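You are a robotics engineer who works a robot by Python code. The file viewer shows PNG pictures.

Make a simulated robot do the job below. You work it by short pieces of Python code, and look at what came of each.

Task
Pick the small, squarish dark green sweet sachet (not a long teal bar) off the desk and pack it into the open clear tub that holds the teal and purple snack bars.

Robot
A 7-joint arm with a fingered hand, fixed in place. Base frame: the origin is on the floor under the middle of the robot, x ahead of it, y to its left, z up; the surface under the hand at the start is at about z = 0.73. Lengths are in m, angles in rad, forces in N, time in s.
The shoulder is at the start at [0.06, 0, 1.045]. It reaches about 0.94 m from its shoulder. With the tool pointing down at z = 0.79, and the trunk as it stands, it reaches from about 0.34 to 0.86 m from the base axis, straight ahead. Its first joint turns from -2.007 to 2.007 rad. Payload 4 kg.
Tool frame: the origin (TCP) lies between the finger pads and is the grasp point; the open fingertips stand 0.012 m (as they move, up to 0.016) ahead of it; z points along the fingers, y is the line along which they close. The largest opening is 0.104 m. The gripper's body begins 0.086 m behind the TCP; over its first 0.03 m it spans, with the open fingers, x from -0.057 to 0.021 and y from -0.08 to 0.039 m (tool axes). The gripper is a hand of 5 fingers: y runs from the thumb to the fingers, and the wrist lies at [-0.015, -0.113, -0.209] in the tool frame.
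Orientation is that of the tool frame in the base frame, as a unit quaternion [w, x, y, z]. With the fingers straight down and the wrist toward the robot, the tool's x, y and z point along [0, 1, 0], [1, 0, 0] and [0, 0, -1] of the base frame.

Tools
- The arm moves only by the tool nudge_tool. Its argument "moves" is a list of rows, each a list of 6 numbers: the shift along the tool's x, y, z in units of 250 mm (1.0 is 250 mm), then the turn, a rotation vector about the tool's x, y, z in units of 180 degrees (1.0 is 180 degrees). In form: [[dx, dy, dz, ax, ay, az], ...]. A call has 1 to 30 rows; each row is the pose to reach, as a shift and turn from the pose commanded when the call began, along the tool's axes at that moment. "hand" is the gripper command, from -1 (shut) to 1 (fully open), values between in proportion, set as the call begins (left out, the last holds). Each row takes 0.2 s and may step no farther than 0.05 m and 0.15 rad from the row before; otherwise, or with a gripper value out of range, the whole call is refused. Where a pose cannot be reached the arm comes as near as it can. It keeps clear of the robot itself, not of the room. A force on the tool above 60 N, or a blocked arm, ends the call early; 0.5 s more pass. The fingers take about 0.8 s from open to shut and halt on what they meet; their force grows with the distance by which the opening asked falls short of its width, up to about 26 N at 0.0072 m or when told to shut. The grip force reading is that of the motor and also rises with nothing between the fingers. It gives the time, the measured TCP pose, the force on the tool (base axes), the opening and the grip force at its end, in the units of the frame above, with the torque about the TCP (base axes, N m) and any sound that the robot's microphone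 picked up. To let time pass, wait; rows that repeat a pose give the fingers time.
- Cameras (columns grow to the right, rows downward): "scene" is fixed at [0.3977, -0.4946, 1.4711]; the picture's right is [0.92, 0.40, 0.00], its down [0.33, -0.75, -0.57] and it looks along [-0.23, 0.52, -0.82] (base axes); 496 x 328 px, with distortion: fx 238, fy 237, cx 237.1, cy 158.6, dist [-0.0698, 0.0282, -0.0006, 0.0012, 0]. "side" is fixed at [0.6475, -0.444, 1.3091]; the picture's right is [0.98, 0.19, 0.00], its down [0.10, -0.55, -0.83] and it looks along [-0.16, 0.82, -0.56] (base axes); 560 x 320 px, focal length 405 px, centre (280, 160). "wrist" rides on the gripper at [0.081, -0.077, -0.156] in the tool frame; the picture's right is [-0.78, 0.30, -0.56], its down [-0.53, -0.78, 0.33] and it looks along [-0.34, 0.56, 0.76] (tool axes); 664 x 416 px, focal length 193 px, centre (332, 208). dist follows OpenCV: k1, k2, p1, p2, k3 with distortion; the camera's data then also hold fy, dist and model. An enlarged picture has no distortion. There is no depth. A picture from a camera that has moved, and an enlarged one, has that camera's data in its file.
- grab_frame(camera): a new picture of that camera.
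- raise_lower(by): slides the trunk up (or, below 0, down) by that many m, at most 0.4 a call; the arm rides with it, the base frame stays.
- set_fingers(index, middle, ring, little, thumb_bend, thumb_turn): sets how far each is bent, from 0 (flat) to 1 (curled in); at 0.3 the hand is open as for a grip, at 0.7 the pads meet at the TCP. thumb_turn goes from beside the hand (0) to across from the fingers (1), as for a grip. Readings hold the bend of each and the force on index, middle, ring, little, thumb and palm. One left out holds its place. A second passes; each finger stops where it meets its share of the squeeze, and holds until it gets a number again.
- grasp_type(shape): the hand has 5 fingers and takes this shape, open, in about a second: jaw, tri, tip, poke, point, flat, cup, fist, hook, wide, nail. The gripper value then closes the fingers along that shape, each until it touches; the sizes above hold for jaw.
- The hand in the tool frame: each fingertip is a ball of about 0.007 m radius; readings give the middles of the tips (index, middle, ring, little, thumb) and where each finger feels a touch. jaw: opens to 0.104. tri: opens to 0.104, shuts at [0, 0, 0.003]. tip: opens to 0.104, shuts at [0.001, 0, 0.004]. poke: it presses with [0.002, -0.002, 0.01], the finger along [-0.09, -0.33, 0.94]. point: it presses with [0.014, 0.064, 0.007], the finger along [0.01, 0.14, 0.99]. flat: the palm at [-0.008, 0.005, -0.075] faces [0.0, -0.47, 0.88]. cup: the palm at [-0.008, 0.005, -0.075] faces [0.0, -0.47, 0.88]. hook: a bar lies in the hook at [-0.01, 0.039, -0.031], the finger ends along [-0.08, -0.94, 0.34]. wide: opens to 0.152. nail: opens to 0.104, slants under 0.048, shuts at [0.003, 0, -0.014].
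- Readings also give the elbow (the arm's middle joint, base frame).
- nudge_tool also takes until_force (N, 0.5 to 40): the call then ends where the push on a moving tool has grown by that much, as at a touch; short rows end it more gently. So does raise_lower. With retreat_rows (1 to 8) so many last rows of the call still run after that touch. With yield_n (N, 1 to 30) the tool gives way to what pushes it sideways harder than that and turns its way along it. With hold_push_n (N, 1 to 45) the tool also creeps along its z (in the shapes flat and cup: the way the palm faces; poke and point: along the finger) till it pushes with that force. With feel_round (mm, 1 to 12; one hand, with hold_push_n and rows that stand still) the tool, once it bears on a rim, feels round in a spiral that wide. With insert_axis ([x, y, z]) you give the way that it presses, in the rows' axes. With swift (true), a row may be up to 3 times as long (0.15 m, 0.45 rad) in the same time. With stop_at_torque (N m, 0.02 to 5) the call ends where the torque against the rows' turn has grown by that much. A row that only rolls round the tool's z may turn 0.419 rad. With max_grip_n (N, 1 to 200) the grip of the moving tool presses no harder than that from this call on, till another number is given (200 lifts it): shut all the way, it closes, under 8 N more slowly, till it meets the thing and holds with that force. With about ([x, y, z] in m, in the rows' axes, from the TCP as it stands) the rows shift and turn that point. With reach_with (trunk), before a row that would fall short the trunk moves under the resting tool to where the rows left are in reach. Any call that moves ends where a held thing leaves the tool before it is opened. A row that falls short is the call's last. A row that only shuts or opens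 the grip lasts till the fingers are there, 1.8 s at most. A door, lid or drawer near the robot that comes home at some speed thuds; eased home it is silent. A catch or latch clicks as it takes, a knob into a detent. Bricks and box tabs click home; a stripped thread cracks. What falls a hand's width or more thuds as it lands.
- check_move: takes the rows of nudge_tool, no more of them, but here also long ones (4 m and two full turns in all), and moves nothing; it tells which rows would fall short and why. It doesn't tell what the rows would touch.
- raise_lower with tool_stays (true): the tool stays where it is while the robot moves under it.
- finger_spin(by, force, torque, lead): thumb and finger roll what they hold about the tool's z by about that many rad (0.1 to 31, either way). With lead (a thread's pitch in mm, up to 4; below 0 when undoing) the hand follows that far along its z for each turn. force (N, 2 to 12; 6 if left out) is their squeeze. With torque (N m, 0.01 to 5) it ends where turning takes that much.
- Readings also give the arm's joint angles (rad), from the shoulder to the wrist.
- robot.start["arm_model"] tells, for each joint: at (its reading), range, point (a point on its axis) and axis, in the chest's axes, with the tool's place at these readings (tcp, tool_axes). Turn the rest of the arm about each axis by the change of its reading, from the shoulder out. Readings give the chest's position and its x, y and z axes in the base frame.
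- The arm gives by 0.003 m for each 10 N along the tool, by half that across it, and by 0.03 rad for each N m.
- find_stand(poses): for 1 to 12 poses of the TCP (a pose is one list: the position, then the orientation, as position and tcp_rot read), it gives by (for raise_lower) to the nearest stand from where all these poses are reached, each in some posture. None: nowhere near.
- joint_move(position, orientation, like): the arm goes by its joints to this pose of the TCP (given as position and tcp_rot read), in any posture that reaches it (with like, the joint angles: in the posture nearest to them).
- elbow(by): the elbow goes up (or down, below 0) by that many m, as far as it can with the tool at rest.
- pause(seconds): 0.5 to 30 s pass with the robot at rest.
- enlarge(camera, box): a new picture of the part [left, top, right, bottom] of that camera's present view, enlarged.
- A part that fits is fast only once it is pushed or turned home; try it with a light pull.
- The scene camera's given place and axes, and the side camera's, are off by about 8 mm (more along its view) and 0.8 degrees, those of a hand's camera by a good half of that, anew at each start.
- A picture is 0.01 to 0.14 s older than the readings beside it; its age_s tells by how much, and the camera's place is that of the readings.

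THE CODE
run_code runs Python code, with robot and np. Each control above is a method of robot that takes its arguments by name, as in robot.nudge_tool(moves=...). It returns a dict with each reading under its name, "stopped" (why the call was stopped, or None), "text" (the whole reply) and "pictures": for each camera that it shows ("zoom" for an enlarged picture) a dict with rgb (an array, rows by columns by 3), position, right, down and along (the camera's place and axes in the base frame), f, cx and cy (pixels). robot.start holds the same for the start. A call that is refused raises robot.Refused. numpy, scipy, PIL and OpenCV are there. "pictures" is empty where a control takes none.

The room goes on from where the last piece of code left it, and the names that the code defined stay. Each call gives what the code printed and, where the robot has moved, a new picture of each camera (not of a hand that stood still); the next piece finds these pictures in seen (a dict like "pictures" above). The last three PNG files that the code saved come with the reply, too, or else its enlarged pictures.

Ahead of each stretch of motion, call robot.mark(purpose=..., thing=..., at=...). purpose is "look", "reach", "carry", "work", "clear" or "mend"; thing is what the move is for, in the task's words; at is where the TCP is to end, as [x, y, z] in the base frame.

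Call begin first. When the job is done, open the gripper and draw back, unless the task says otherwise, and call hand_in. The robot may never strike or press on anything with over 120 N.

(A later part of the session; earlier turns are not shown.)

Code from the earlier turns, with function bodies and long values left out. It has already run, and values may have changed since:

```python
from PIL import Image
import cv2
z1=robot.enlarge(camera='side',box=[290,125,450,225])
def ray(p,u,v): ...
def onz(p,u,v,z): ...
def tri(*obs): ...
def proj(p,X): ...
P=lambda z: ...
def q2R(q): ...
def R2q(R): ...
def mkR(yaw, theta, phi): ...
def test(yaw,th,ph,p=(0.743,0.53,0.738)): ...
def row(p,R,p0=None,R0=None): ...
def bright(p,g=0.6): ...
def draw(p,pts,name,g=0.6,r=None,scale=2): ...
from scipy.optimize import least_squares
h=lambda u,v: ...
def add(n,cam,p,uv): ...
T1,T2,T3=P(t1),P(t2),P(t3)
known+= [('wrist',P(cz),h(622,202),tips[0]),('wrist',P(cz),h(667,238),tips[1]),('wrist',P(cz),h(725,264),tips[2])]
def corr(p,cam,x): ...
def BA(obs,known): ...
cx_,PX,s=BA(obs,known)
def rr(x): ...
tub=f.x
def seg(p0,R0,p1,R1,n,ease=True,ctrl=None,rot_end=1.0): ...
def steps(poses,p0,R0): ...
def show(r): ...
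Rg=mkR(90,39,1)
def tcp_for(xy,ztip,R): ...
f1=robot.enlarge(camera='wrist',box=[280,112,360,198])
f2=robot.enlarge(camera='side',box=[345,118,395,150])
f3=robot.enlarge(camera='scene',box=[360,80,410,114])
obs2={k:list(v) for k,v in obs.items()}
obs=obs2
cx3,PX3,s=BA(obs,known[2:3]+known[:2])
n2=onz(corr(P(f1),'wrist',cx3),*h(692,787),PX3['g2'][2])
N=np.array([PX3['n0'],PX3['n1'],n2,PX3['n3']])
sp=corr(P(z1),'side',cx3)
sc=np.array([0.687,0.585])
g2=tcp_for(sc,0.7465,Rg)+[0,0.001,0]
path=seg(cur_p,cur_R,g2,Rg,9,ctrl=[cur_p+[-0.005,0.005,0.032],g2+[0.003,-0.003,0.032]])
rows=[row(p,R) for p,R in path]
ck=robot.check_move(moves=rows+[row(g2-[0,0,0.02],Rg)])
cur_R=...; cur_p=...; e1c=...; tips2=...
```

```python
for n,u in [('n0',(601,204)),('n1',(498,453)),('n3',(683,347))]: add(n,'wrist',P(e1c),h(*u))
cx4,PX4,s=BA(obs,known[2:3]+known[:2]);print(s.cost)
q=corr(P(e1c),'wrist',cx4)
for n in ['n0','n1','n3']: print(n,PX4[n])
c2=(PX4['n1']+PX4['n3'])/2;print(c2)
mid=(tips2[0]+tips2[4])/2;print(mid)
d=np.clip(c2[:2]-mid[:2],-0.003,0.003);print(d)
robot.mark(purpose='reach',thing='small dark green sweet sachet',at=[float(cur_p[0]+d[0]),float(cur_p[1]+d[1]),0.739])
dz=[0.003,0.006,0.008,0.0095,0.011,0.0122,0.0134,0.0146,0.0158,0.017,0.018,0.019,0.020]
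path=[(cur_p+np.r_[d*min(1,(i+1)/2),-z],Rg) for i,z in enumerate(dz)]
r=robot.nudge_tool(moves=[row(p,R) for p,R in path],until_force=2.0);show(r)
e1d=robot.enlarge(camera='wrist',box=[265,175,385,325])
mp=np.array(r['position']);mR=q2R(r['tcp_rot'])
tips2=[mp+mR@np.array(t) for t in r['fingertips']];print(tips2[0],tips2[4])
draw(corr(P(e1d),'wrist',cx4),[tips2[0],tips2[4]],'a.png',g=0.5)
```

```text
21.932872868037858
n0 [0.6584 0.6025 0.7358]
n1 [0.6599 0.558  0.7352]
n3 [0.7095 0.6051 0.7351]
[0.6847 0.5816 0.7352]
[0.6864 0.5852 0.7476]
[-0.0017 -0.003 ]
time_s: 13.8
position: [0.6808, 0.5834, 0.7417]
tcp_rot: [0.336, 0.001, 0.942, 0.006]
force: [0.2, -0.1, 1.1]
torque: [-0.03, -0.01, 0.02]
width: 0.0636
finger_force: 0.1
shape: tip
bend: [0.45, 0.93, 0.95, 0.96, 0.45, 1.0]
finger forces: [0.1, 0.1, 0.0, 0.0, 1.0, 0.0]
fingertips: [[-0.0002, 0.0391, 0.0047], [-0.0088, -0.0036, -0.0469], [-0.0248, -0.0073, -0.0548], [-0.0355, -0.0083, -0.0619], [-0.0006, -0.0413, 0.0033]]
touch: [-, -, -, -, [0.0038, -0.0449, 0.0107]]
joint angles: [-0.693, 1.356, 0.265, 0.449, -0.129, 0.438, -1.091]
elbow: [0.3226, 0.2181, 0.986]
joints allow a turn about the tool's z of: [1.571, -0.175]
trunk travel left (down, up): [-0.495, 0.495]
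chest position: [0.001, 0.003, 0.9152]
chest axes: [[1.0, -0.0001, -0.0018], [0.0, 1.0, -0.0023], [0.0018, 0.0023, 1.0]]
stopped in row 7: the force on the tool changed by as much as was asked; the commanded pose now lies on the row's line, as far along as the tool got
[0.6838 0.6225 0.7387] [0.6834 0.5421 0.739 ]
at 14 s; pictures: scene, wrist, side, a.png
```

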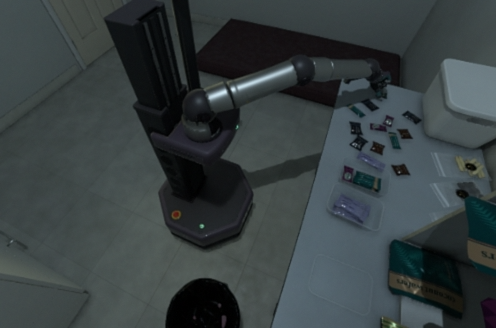

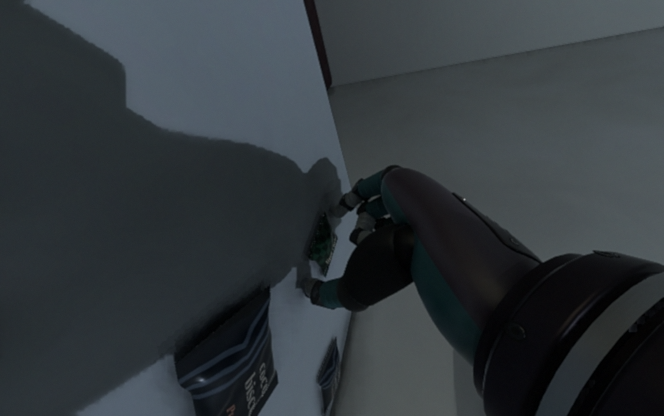

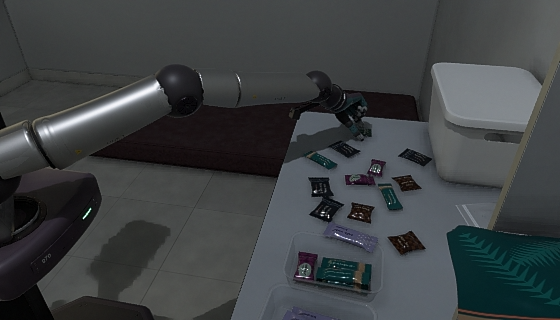

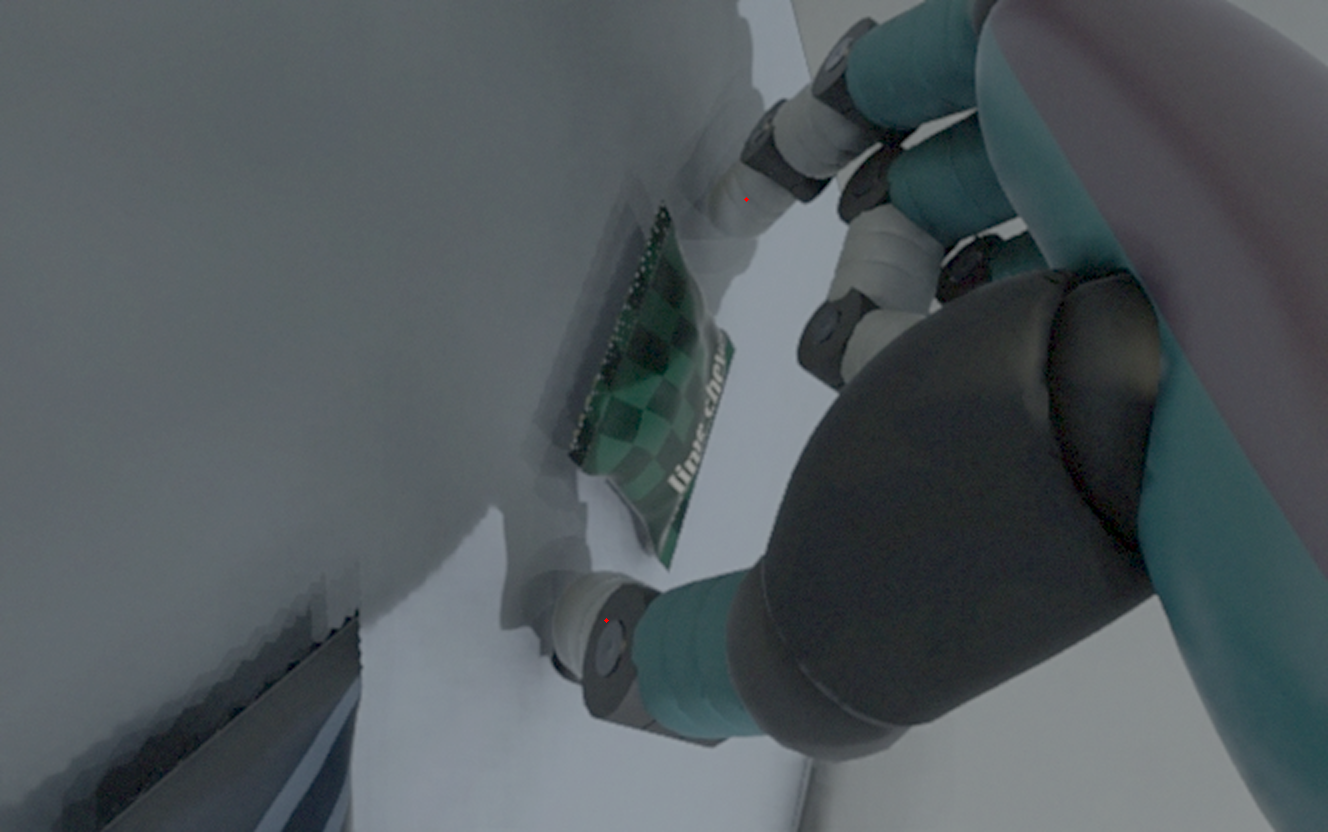

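```python
robot.mark(purpose='reach',thing='small dark green sweet sachet',at=[float(a) for a in mp])
r=robot.nudge_tool(moves=[[0,0,0,0,0,0]],hand=-1,max_grip_n=6);show(r)
e1e=robot.enlarge(camera='wrist',box=[285,190,365,305])
e2e=robot.enlarge(camera='side',box=[335,112,385,148])
mp=np.array(r['position']);mR=q2R(r['tcp_rot'])
tips2=[mp+mR@np.array(t) for t in r['fingertips']];print(tips2[0],tips2[4])
draw(corr(P(e1e),'wrist',cx4),[tips2[0],tips2[4]],'a.png',g=0.5)
draw(corr(P(e2e),'side',cx4),[tips2[0],tips2[4]],'b.png',g=0.5)
```

```text
time_s: 15.6
position: [0.6811, 0.5832, 0.7416]
tcp_rot: [0.336, 0.001, 0.942, 0.007]
force: [-0.3, 0.5, -0.1]
mean force: [-0.11, 0.0, 0.37]
torque: [-0.05, -0.01, -0.01]
width: 0.0194
finger_force: 0.1
shape: tip
bend: [0.63, 0.93, 0.95, 0.96, 0.59, 1.0]
finger forces: [0.1, 0.0, 0.0, 0.1, 0.1, 0.0]
fingertips: [[-0.0002, 0.0145, 0.0048], [-0.0088, -0.0036, -0.0469], [-0.0248, -0.0073, -0.0548], [-0.0355, -0.0083, -0.0619], [-0.0001, -0.0223, 0.0028]]
joint angles: [-0.689, 1.351, 0.267, 0.459, -0.129, 0.433, -1.091]
elbow: [0.3223, 0.2163, 0.9898]
joints allow a turn about the tool's z of: [1.571, -0.175]
trunk travel left (down, up): [-0.495, 0.495]
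chest position: [0.001, 0.0031, 0.9152]
chest axes: [[1.0, 0.0, -0.0019], [0.0, 1.0, -0.0024], [0.0019, 0.0024, 1.0]]
[0.6843 0.5978 0.7382] [0.683  0.5609 0.7392]
at 17 s; pictures: scene, wrist, side, a.png, b.png
```

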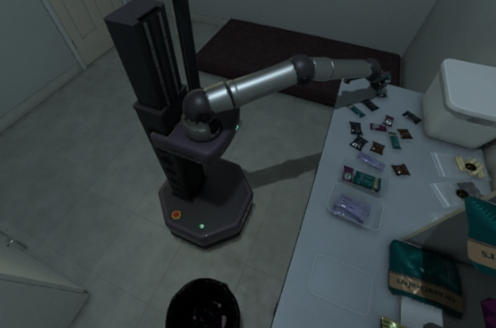

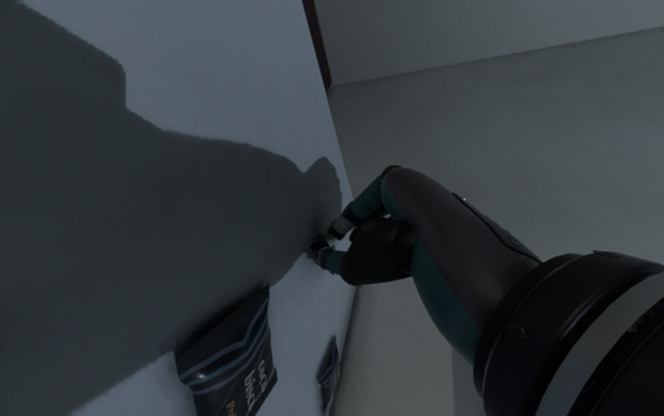

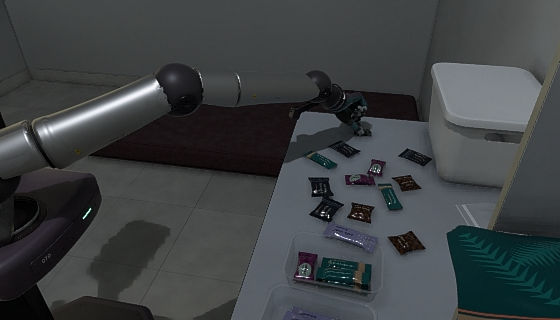

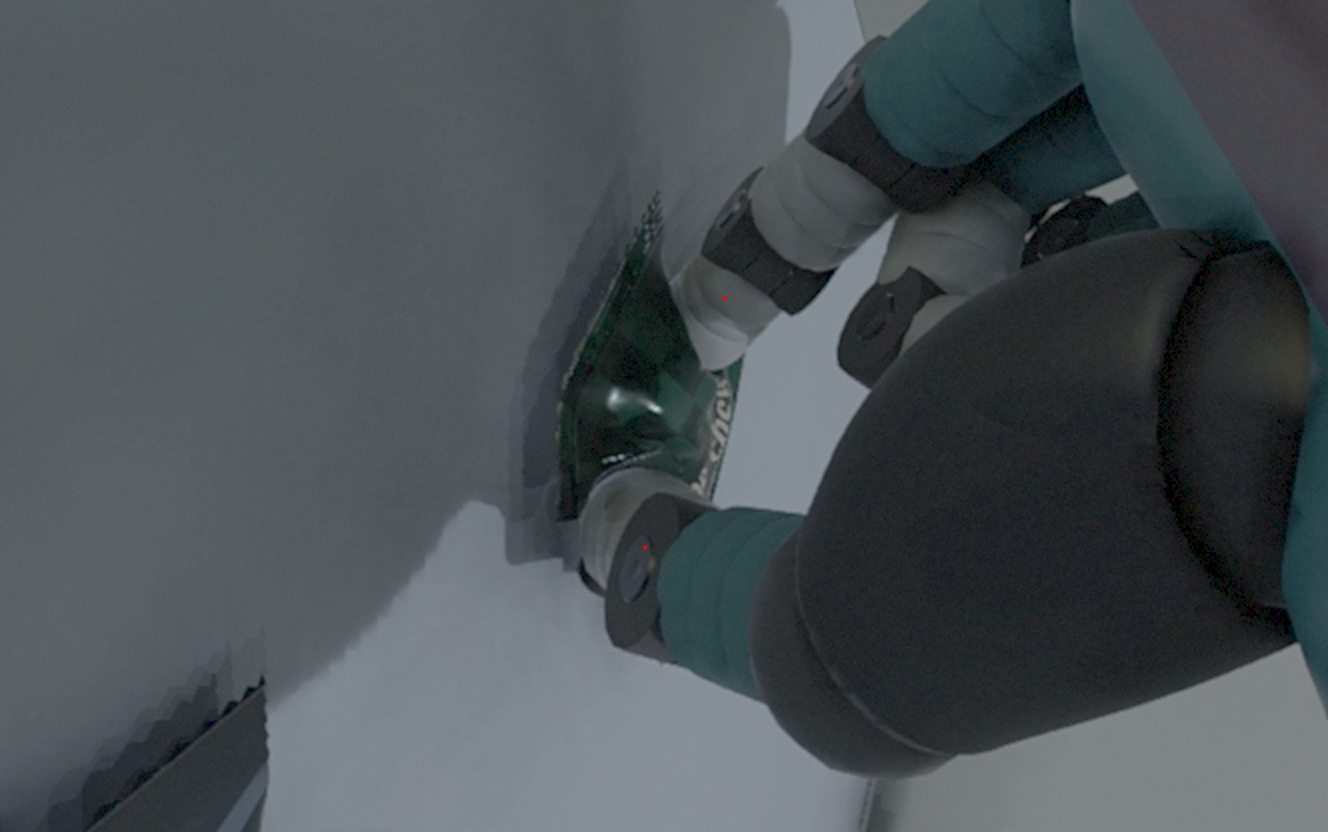

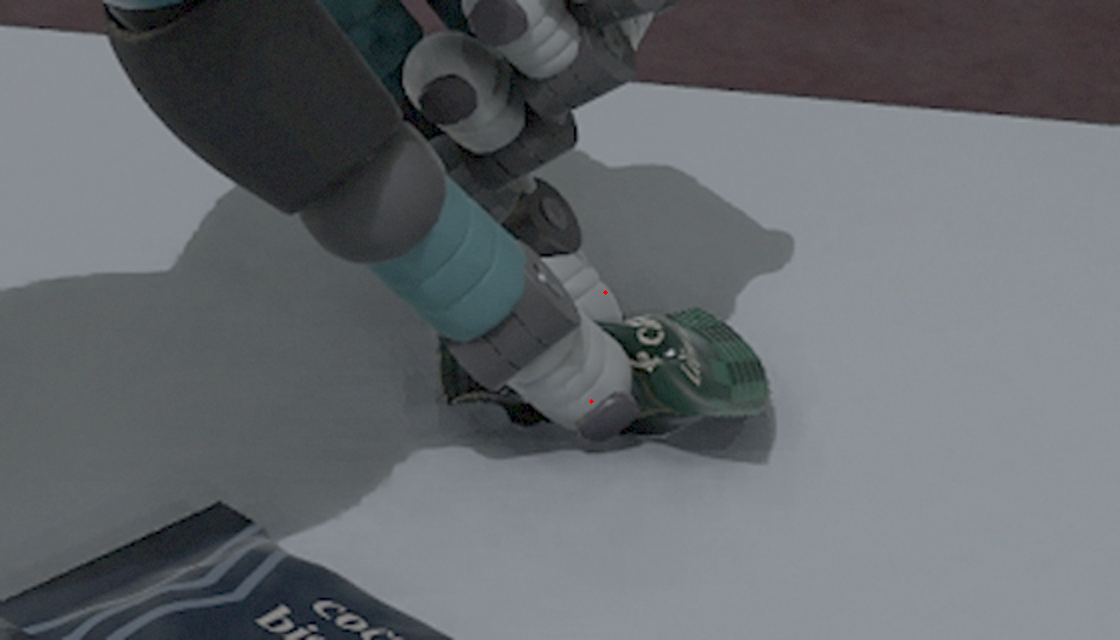

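```python
g=robot.grab_frame(camera='wrist');print(g['text'])
e1f=robot.enlarge(camera='wrist',box=[295,215,350,280])
e3f=robot.enlarge(camera='scene',box=[365,80,400,104])
Image.fromarray(cv2.resize(bright(P(e1f),0.45),None,fx=2,fy=2,interpolation=cv2.INTER_CUBIC)).save('a.png')
Image.fromarray(cv2.resize(bright(P(e3f),0.45),None,fx=2,fy=2,interpolation=cv2.INTER_CUBIC)).save('b.png')
```

```text
taken
at 17 s; pictures: a.png, b.png
```

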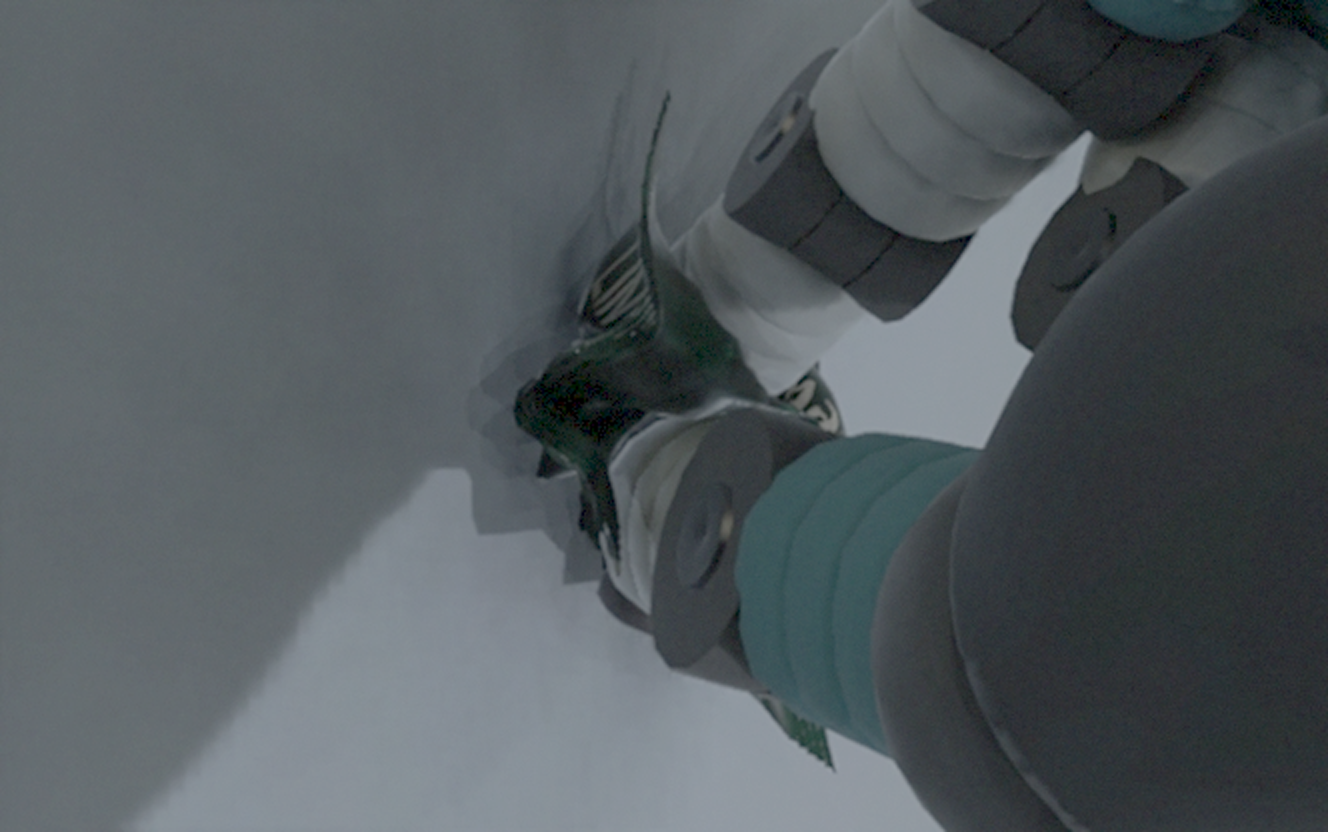

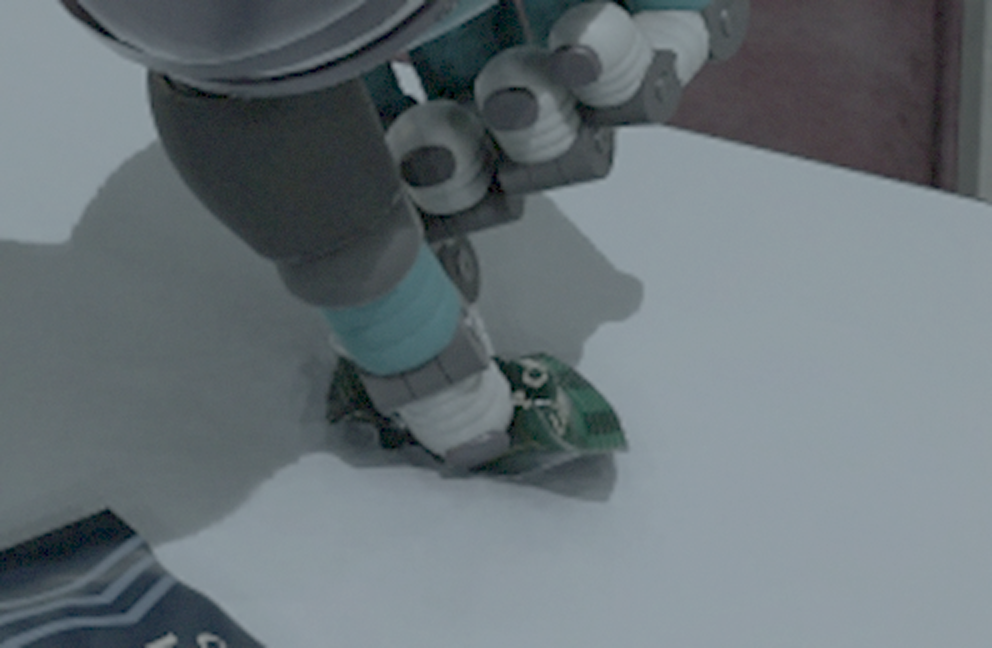

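```python
cur_p=np.array([0.6822,0.5835,0.7415]);cur_R=Rg
l1=cur_p+[-0.003,-0.006,0.05]
robot.mark(purpose='carry',thing='small dark green sweet sachet',at=[float(a) for a in l1])
path=[(cur_p+np.array(d),Rg) for d in [(0,0,0.004),(0,0,0.011),(0,0,0.02),(-0.001,-0.001,0.03),(-0.002,-0.003,0.041),(-0.003,-0.006,0.05)]]
r=robot.nudge_tool(moves=[row(p,R) for p,R in path]);show(r)
cur_p,cur_R=path[-1]
e1g=robot.enlarge(camera='wrist',box=[290,205,360,290])
e2g=robot.enlarge(camera='side',box=[330,95,390,145])
Image.fromarray(cv2.resize(bright(P(e1g),0.45),None,fx=2,fy=2,interpolation=cv2.INTER_CUBIC)).save('a.png')
Image.fromarray(cv2.resize(bright(P(e2g),0.45),None,fx=2,fy=2,interpolation=cv2.INTER_CUBIC)).save('b.png')
```

```text
time_s: 18.8
position: [0.6788, 0.5767, 0.7907]
tcp_rot: [0.335, 0.001, 0.942, 0.007]
force: [0.0, -0.1, -0.6]
torque: [0.01, 0.0, 0.01]
width: 0.0
finger_force: 4.9
shape: tip
bend: [0.67, 0.98, 1.0, 1.0, 0.7, 1.0]
finger forces: [0.0, 0.1, 0.1, 0.0, 0.1, 0.1]
fingertips: [[0.0024, 0.0056, 0.0049], [-0.0093, -0.0035, -0.0553], [-0.0252, -0.0052, -0.0626], [-0.0372, -0.0071, -0.0679], [-0.0017, -0.0094, 0.0037]]
joint angles: [-0.679, 1.253, 0.265, 0.51, -0.129, 0.48, -1.079]
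elbow: [0.3187, 0.2078, 1.0241]
joints allow a turn about the tool's z of: [1.571, -0.175]
trunk travel left (down, up): [-0.495, 0.495]
chest position: [0.001, 0.0031, 0.9152]
chest axes: [[1.0, 0.0, -0.0019], [0.0, 1.0, -0.0024], [0.0019, 0.0024, 1.0]]
at 19 s; pictures: scene, wrist, side, a.png, b.png
```

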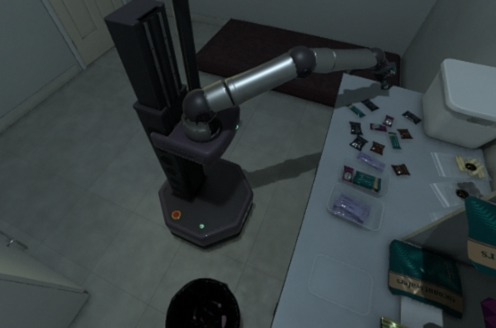

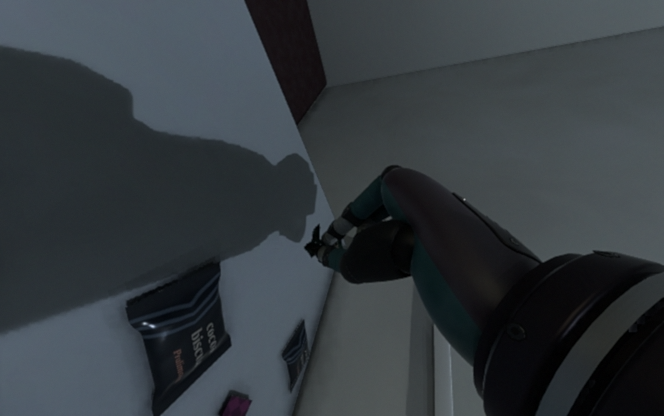

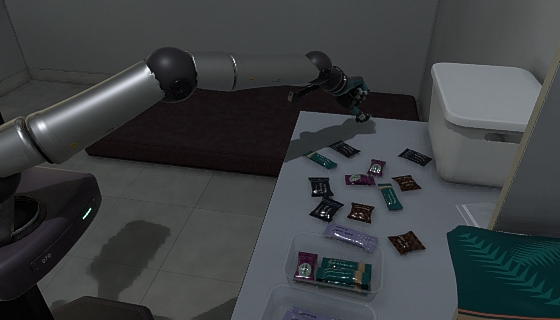

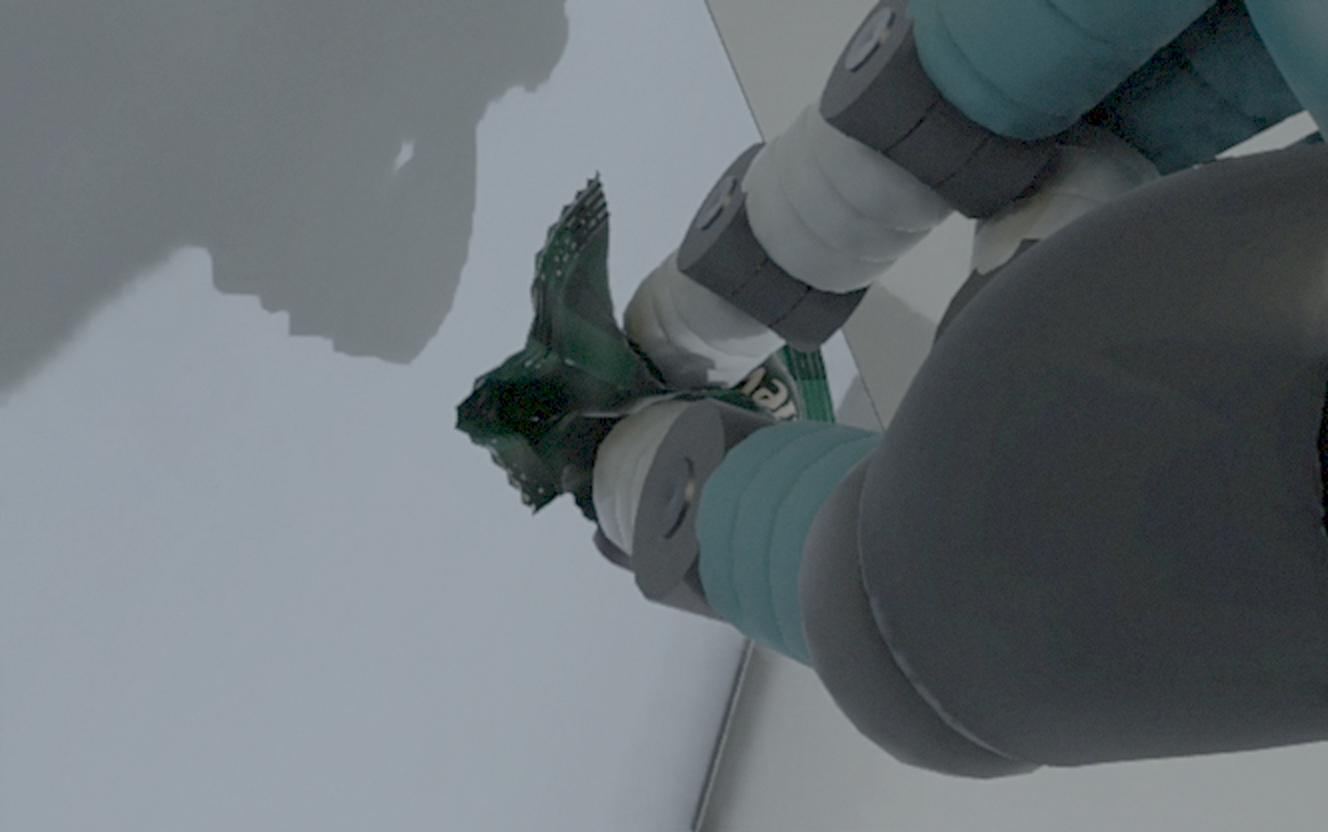

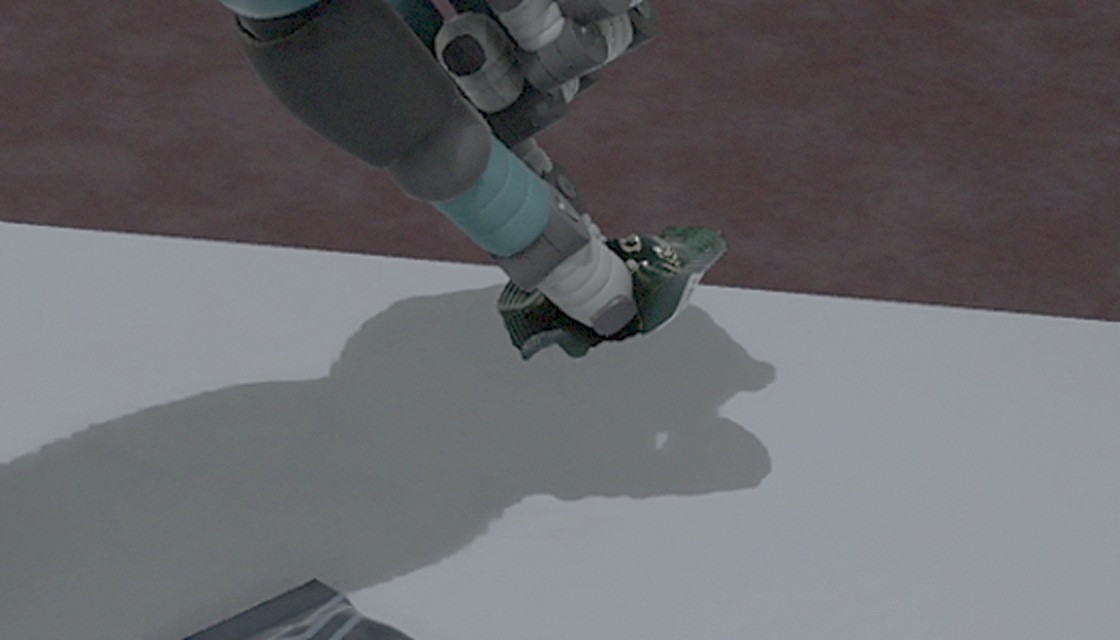

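```python
cx_old=cx_;cx_=cx4
f=least_squares(rr,tub);print('rim',f.x,np.std(f.fun));tub4=f.x
for n in ['tof_fr','tof_nl','b1_fl','b1_fr','b2_fl','b2_nl','b2_nr','b2_fr','w_nl']: print(n,PX4[n])
t1b=robot.enlarge(camera='side',box=[278,226,392,306])
print('diff',np.abs(P(t1b)['rgb'].astype(float)-T1['rgb']).mean())
Image.fromarray(np.vstack([bright(T1),bright(P(t1b))])).save('a.png')
Rp=mkR(85,17,1)
over=np.array([0.613,0.062,0.815])
path=seg(cur_p,cur_R,over,Rp,17,ctrl=[cur_p+[-0.02,-0.08,0.05],over+[0.01,0.10,0.045]])
print(steps(path,cur_p,cur_R));print(np.array([p for p,R in path]))
print(robot.check_move(moves=[row(p,R) for p,R in path]+[row(over-[0,0,0.06],Rp)])['text'])
sp=corr(robot.start['pictures']['scene'],'scene',cx4)
print('shelf/bag foot',[onz(sp,u,v,0.73) for u,v in [(390,243),(388,290),(412,238),(465,200)]])
```

```text
rim [ 0.6469  0.0612  0.0836  0.0581  0.0249 -0.032   0.7731] 0.0010343105738683804
tof_fr [0.6161 0.0988 0.7398]
tof_nl [0.5809 0.0311 0.7402]
b1_fl [0.626  0.0953 0.7383]
b1_fr [0.714  0.0924 0.7417]
b2_fl [0.6203 0.0638 0.7459]
b2_nl [0.6191 0.0318 0.7539]
b2_nr [0.7069 0.0301 0.761 ]
b2_fr [0.7079 0.062  0.7539]
w_nl [0.62   0.1539 0.7354]
diff 0.8736737351190477
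(np.float64(0.0482), 0.0294)
[[0.6772 0.5691 0.7962]
 [0.6745 0.5557 0.8021]
 [0.671  0.5366 0.8087]
 [0.6669 0.511  0.8156]
 [0.662  0.4788 0.8223]
 [0.6567 0.4406 0.8285]
 [0.6511 0.3975 0.8336]
 [0.6452 0.3511 0.8375]
 [0.6395 0.3033 0.8399]
 [0.634  0.2562 0.8406]
 [0.629  0.2119 0.8396]
 [0.6246 0.1719 0.8372]
 [0.6209 0.1375 0.8335]
 [0.6179 0.1095 0.8289]
 [0.6156 0.0879 0.824 ]
 [0.614  0.0723 0.8191]
 [0.613  0.062  0.815 ]]
every row is in reach
fingertips at the last pose, as now bent (base frame): [[0.612, 0.068, 0.749], [0.605, 0.058, 0.809], [0.617, 0.055, 0.822], [0.626, 0.053, 0.831], [0.615, 0.052, 0.751]]
shelf/bag foot [array([ 0.7635, -0.1285,  0.73  ]), array([ 0.7675, -0.2669,  0.73  ]), array([ 0.8274, -0.0853,  0.73  ]), array([0.9989, 0.1285, 0.73  ])]
at 19 s; pictures: scene, wrist, side, a.png
```

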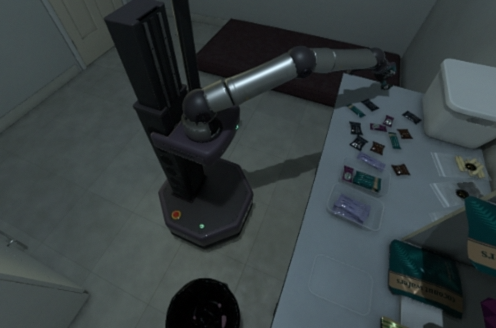

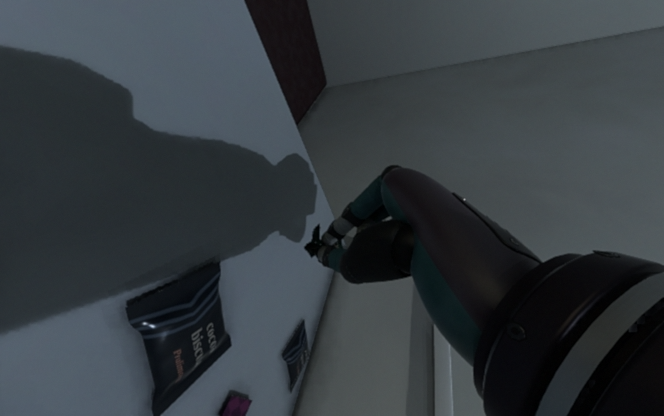

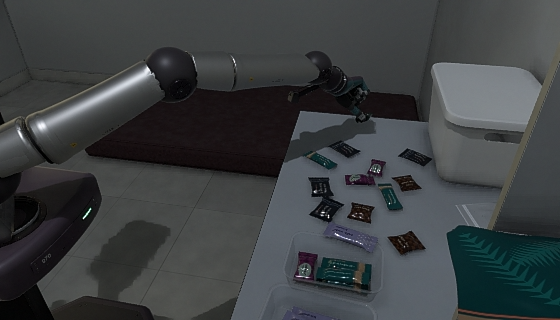

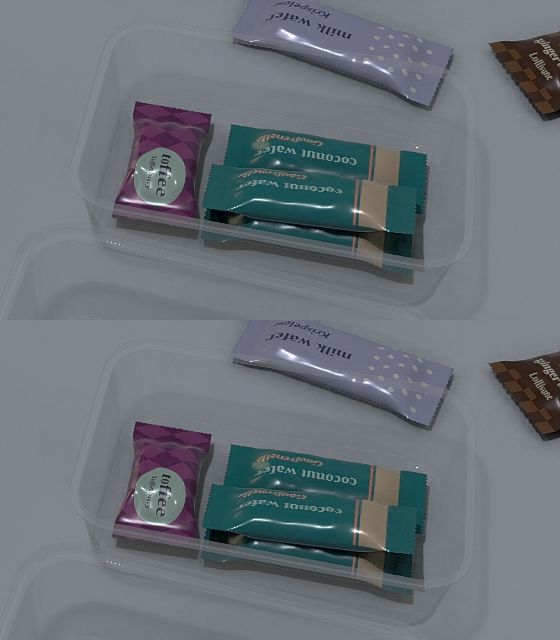

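```python
over=np.array([0.611,0.066,0.812])
path=seg(cur_p,cur_R,over,Rp,19,ctrl=[cur_p+[-0.02,-0.08,0.05],over+[0.01,0.10,0.045]])
robot.mark(purpose='carry',thing='small dark green sweet sachet',at=[0.611,0.066,0.765])
r=robot.nudge_tool(moves=[row(p,R) for p,R in path]);show(r)
cur_p,cur_R=path[-1]
k1=robot.enlarge(camera='wrist',box=[200,170,400,340])
k2=robot.enlarge(camera='side',box=[260,190,400,310])
k3=robot.enlarge(camera='scene',box=[320,135,410,205])
def rimpts(t,n=40):
    cx,cy,a_,b_,r_,yaw,zz=t;out=[]
    for sx,sy,a0 in [(1,1,0),(-1,1,90),(-1,-1,180),(1,-1,270)]:
        for a in np.radians(a0+np.linspace(0,90,4)):
            x,y=sx*(a_-r_)+r_*np.cos(a),sy*(b_-r_)+r_*np.sin(a)
            out.append([cx+np.cos(yaw)*x-np.sin(yaw)*y,cy+np.sin(yaw)*x+np.cos(yaw)*y,zz])
    return out
mp=np.array(r['position']);mR=q2R(r['tcp_rot'])
pts=rimpts(tub4)+[PX4[n] for n in ['tof_fr','tof_nl','b1_fl','b2_fl','b2_nl']]+[np.r_[mp[:2],0.75]]
draw(corr(P(k1),'wrist',cx4),pts,'a.png',g=0.5)
draw(corr(P(k2),'side',cx4),pts,'b.png',g=0.5)
draw(corr(P(k3),'scene',cx4),pts,'c.png',g=0.5)
```

```text
time_s: 24.4
position: [0.6099, 0.0668, 0.8122]
tcp_rot: [0.148, 0.046, 0.988, 0.002]
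force: [-0.4, -0.6, -0.1]
torque: [0.0, -0.01, -0.01]
width: 0.0
finger_force: 5.8
shape: tip
bend: [0.69, 1.0, 1.0, 1.0, 0.7, 1.0]
finger forces: [0.0, 0.0, 0.0, 0.0, 0.1, 0.0]
fingertips: [[0.0022, 0.0031, 0.0049], [-0.0087, -0.0016, -0.0592], [-0.0251, -0.0043, -0.065], [-0.0368, -0.0045, -0.0693], [-0.0023, -0.0132, 0.0053]]
joint angles: [0.658, 0.771, 0.853, 1.536, 0.155, 0.731, -1.737]
elbow: [0.2545, -0.1517, 1.1671]
joints allow a turn about the tool's z of: [6.283, -2.269]
trunk travel left (down, up): [-0.495, 0.495]
chest position: [0.0015, -0.0002, 0.9151]
chest axes: [[1.0, 0.0, -0.0016], [0.0, 1.0, -0.0002], [0.0016, 0.0002, 1.0]]
at 26 s; pictures: scene, wrist, side, a.png, b.png, c.png
```

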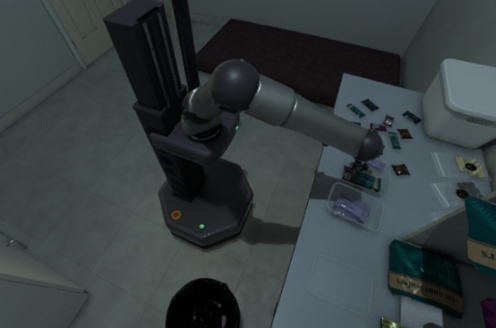

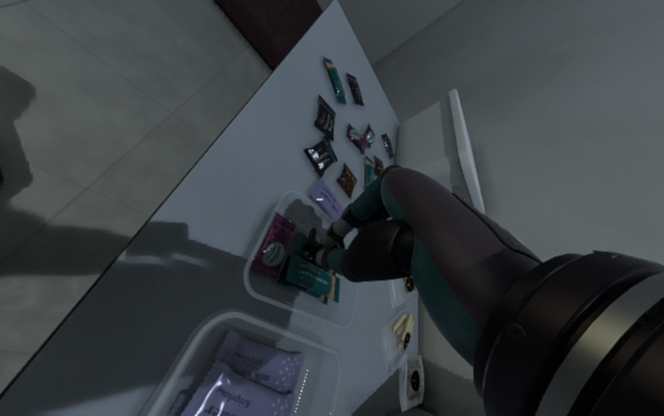

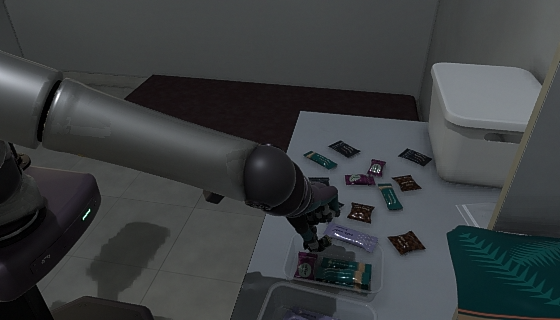

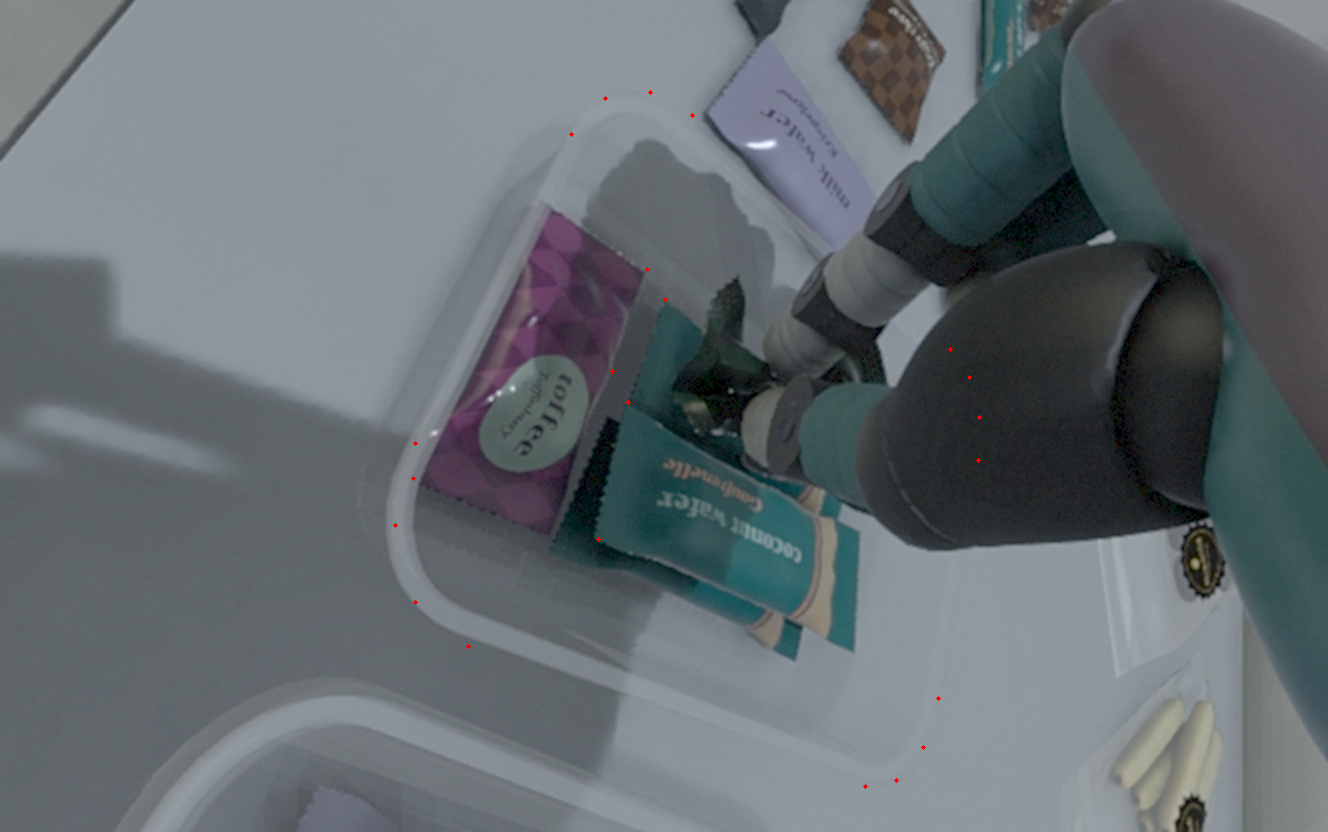

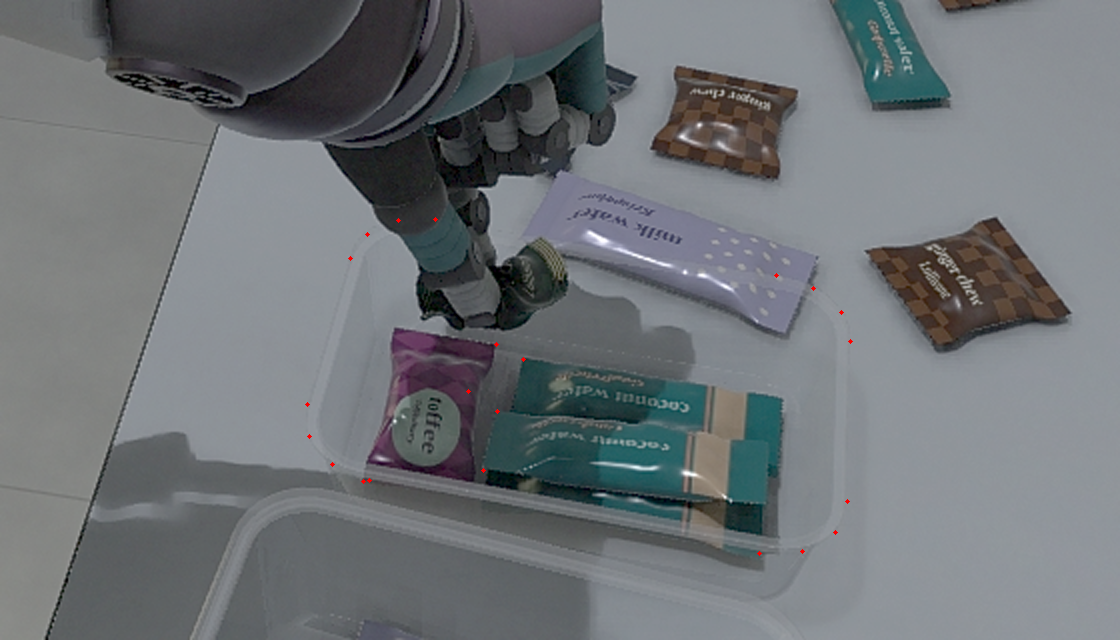

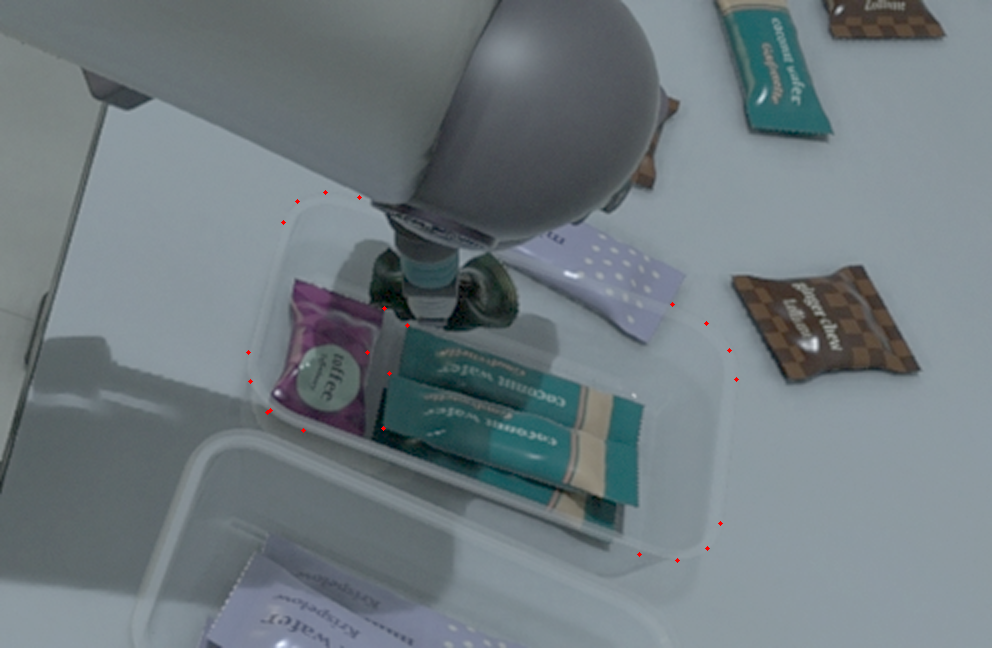

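```python
put=np.array([0.607,0.065,0.763])
robot.mark(purpose='carry',thing='small dark green sweet sachet',at=[float(a) for a in put])
path=seg(cur_p,cur_R,put,Rp,6)
r=robot.nudge_tool(moves=[row(p,R) for p,R in path]);show(r)
cur_p,cur_R=path[-1]
k1=robot.enlarge(camera='wrist',box=[250,170,400,330])
k2=robot.enlarge(camera='side',box=[275,220,365,300])
Image.fromarray(cv2.resize(bright(P(k1),0.45),None,fx=2,fy=2,interpolation=cv2.INTER_CUBIC)).save('a.png')
Image.fromarray(cv2.resize(bright(P(k2),0.45),None,fx=2,fy=2,interpolation=cv2.INTER_CUBIC)).save('b.png')
```

```text
time_s: 27.9
position: [0.608, 0.0651, 0.7632]
tcp_rot: [0.148, 0.046, 0.988, 0.002]
force: [-0.1, -1.1, 0.6]
torque: [0.01, -0.01, 0.01]
width: 0.0
finger_force: 5.6
shape: tip
bend: [0.7, 1.0, 1.0, 1.0, 0.7, 1.0]
finger forces: [0.0, 0.1, 0.0, 0.0, 0.0, 0.0]
fingertips: [[0.0022, 0.0031, 0.0049], [-0.0087, -0.0016, -0.0592], [-0.0251, -0.0043, -0.065], [-0.0368, -0.0045, -0.0693], [-0.0023, -0.0132, 0.0053]]
joint angles: [0.654, 0.857, 0.834, 1.574, 0.131, 0.637, -1.785]
elbow: [0.2704, -0.1595, 1.1414]
joints allow a turn about the tool's z of: [6.283, -2.269]
trunk travel left (down, up): [-0.495, 0.495]
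chest position: [0.0016, -0.0003, 0.9151]
chest axes: [[1.0, 0.0, -0.0017], [0.0, 1.0, -0.0001], [0.0017, 0.0001, 1.0]]
at 29 s; pictures: scene, wrist, side, a.png, b.png
```

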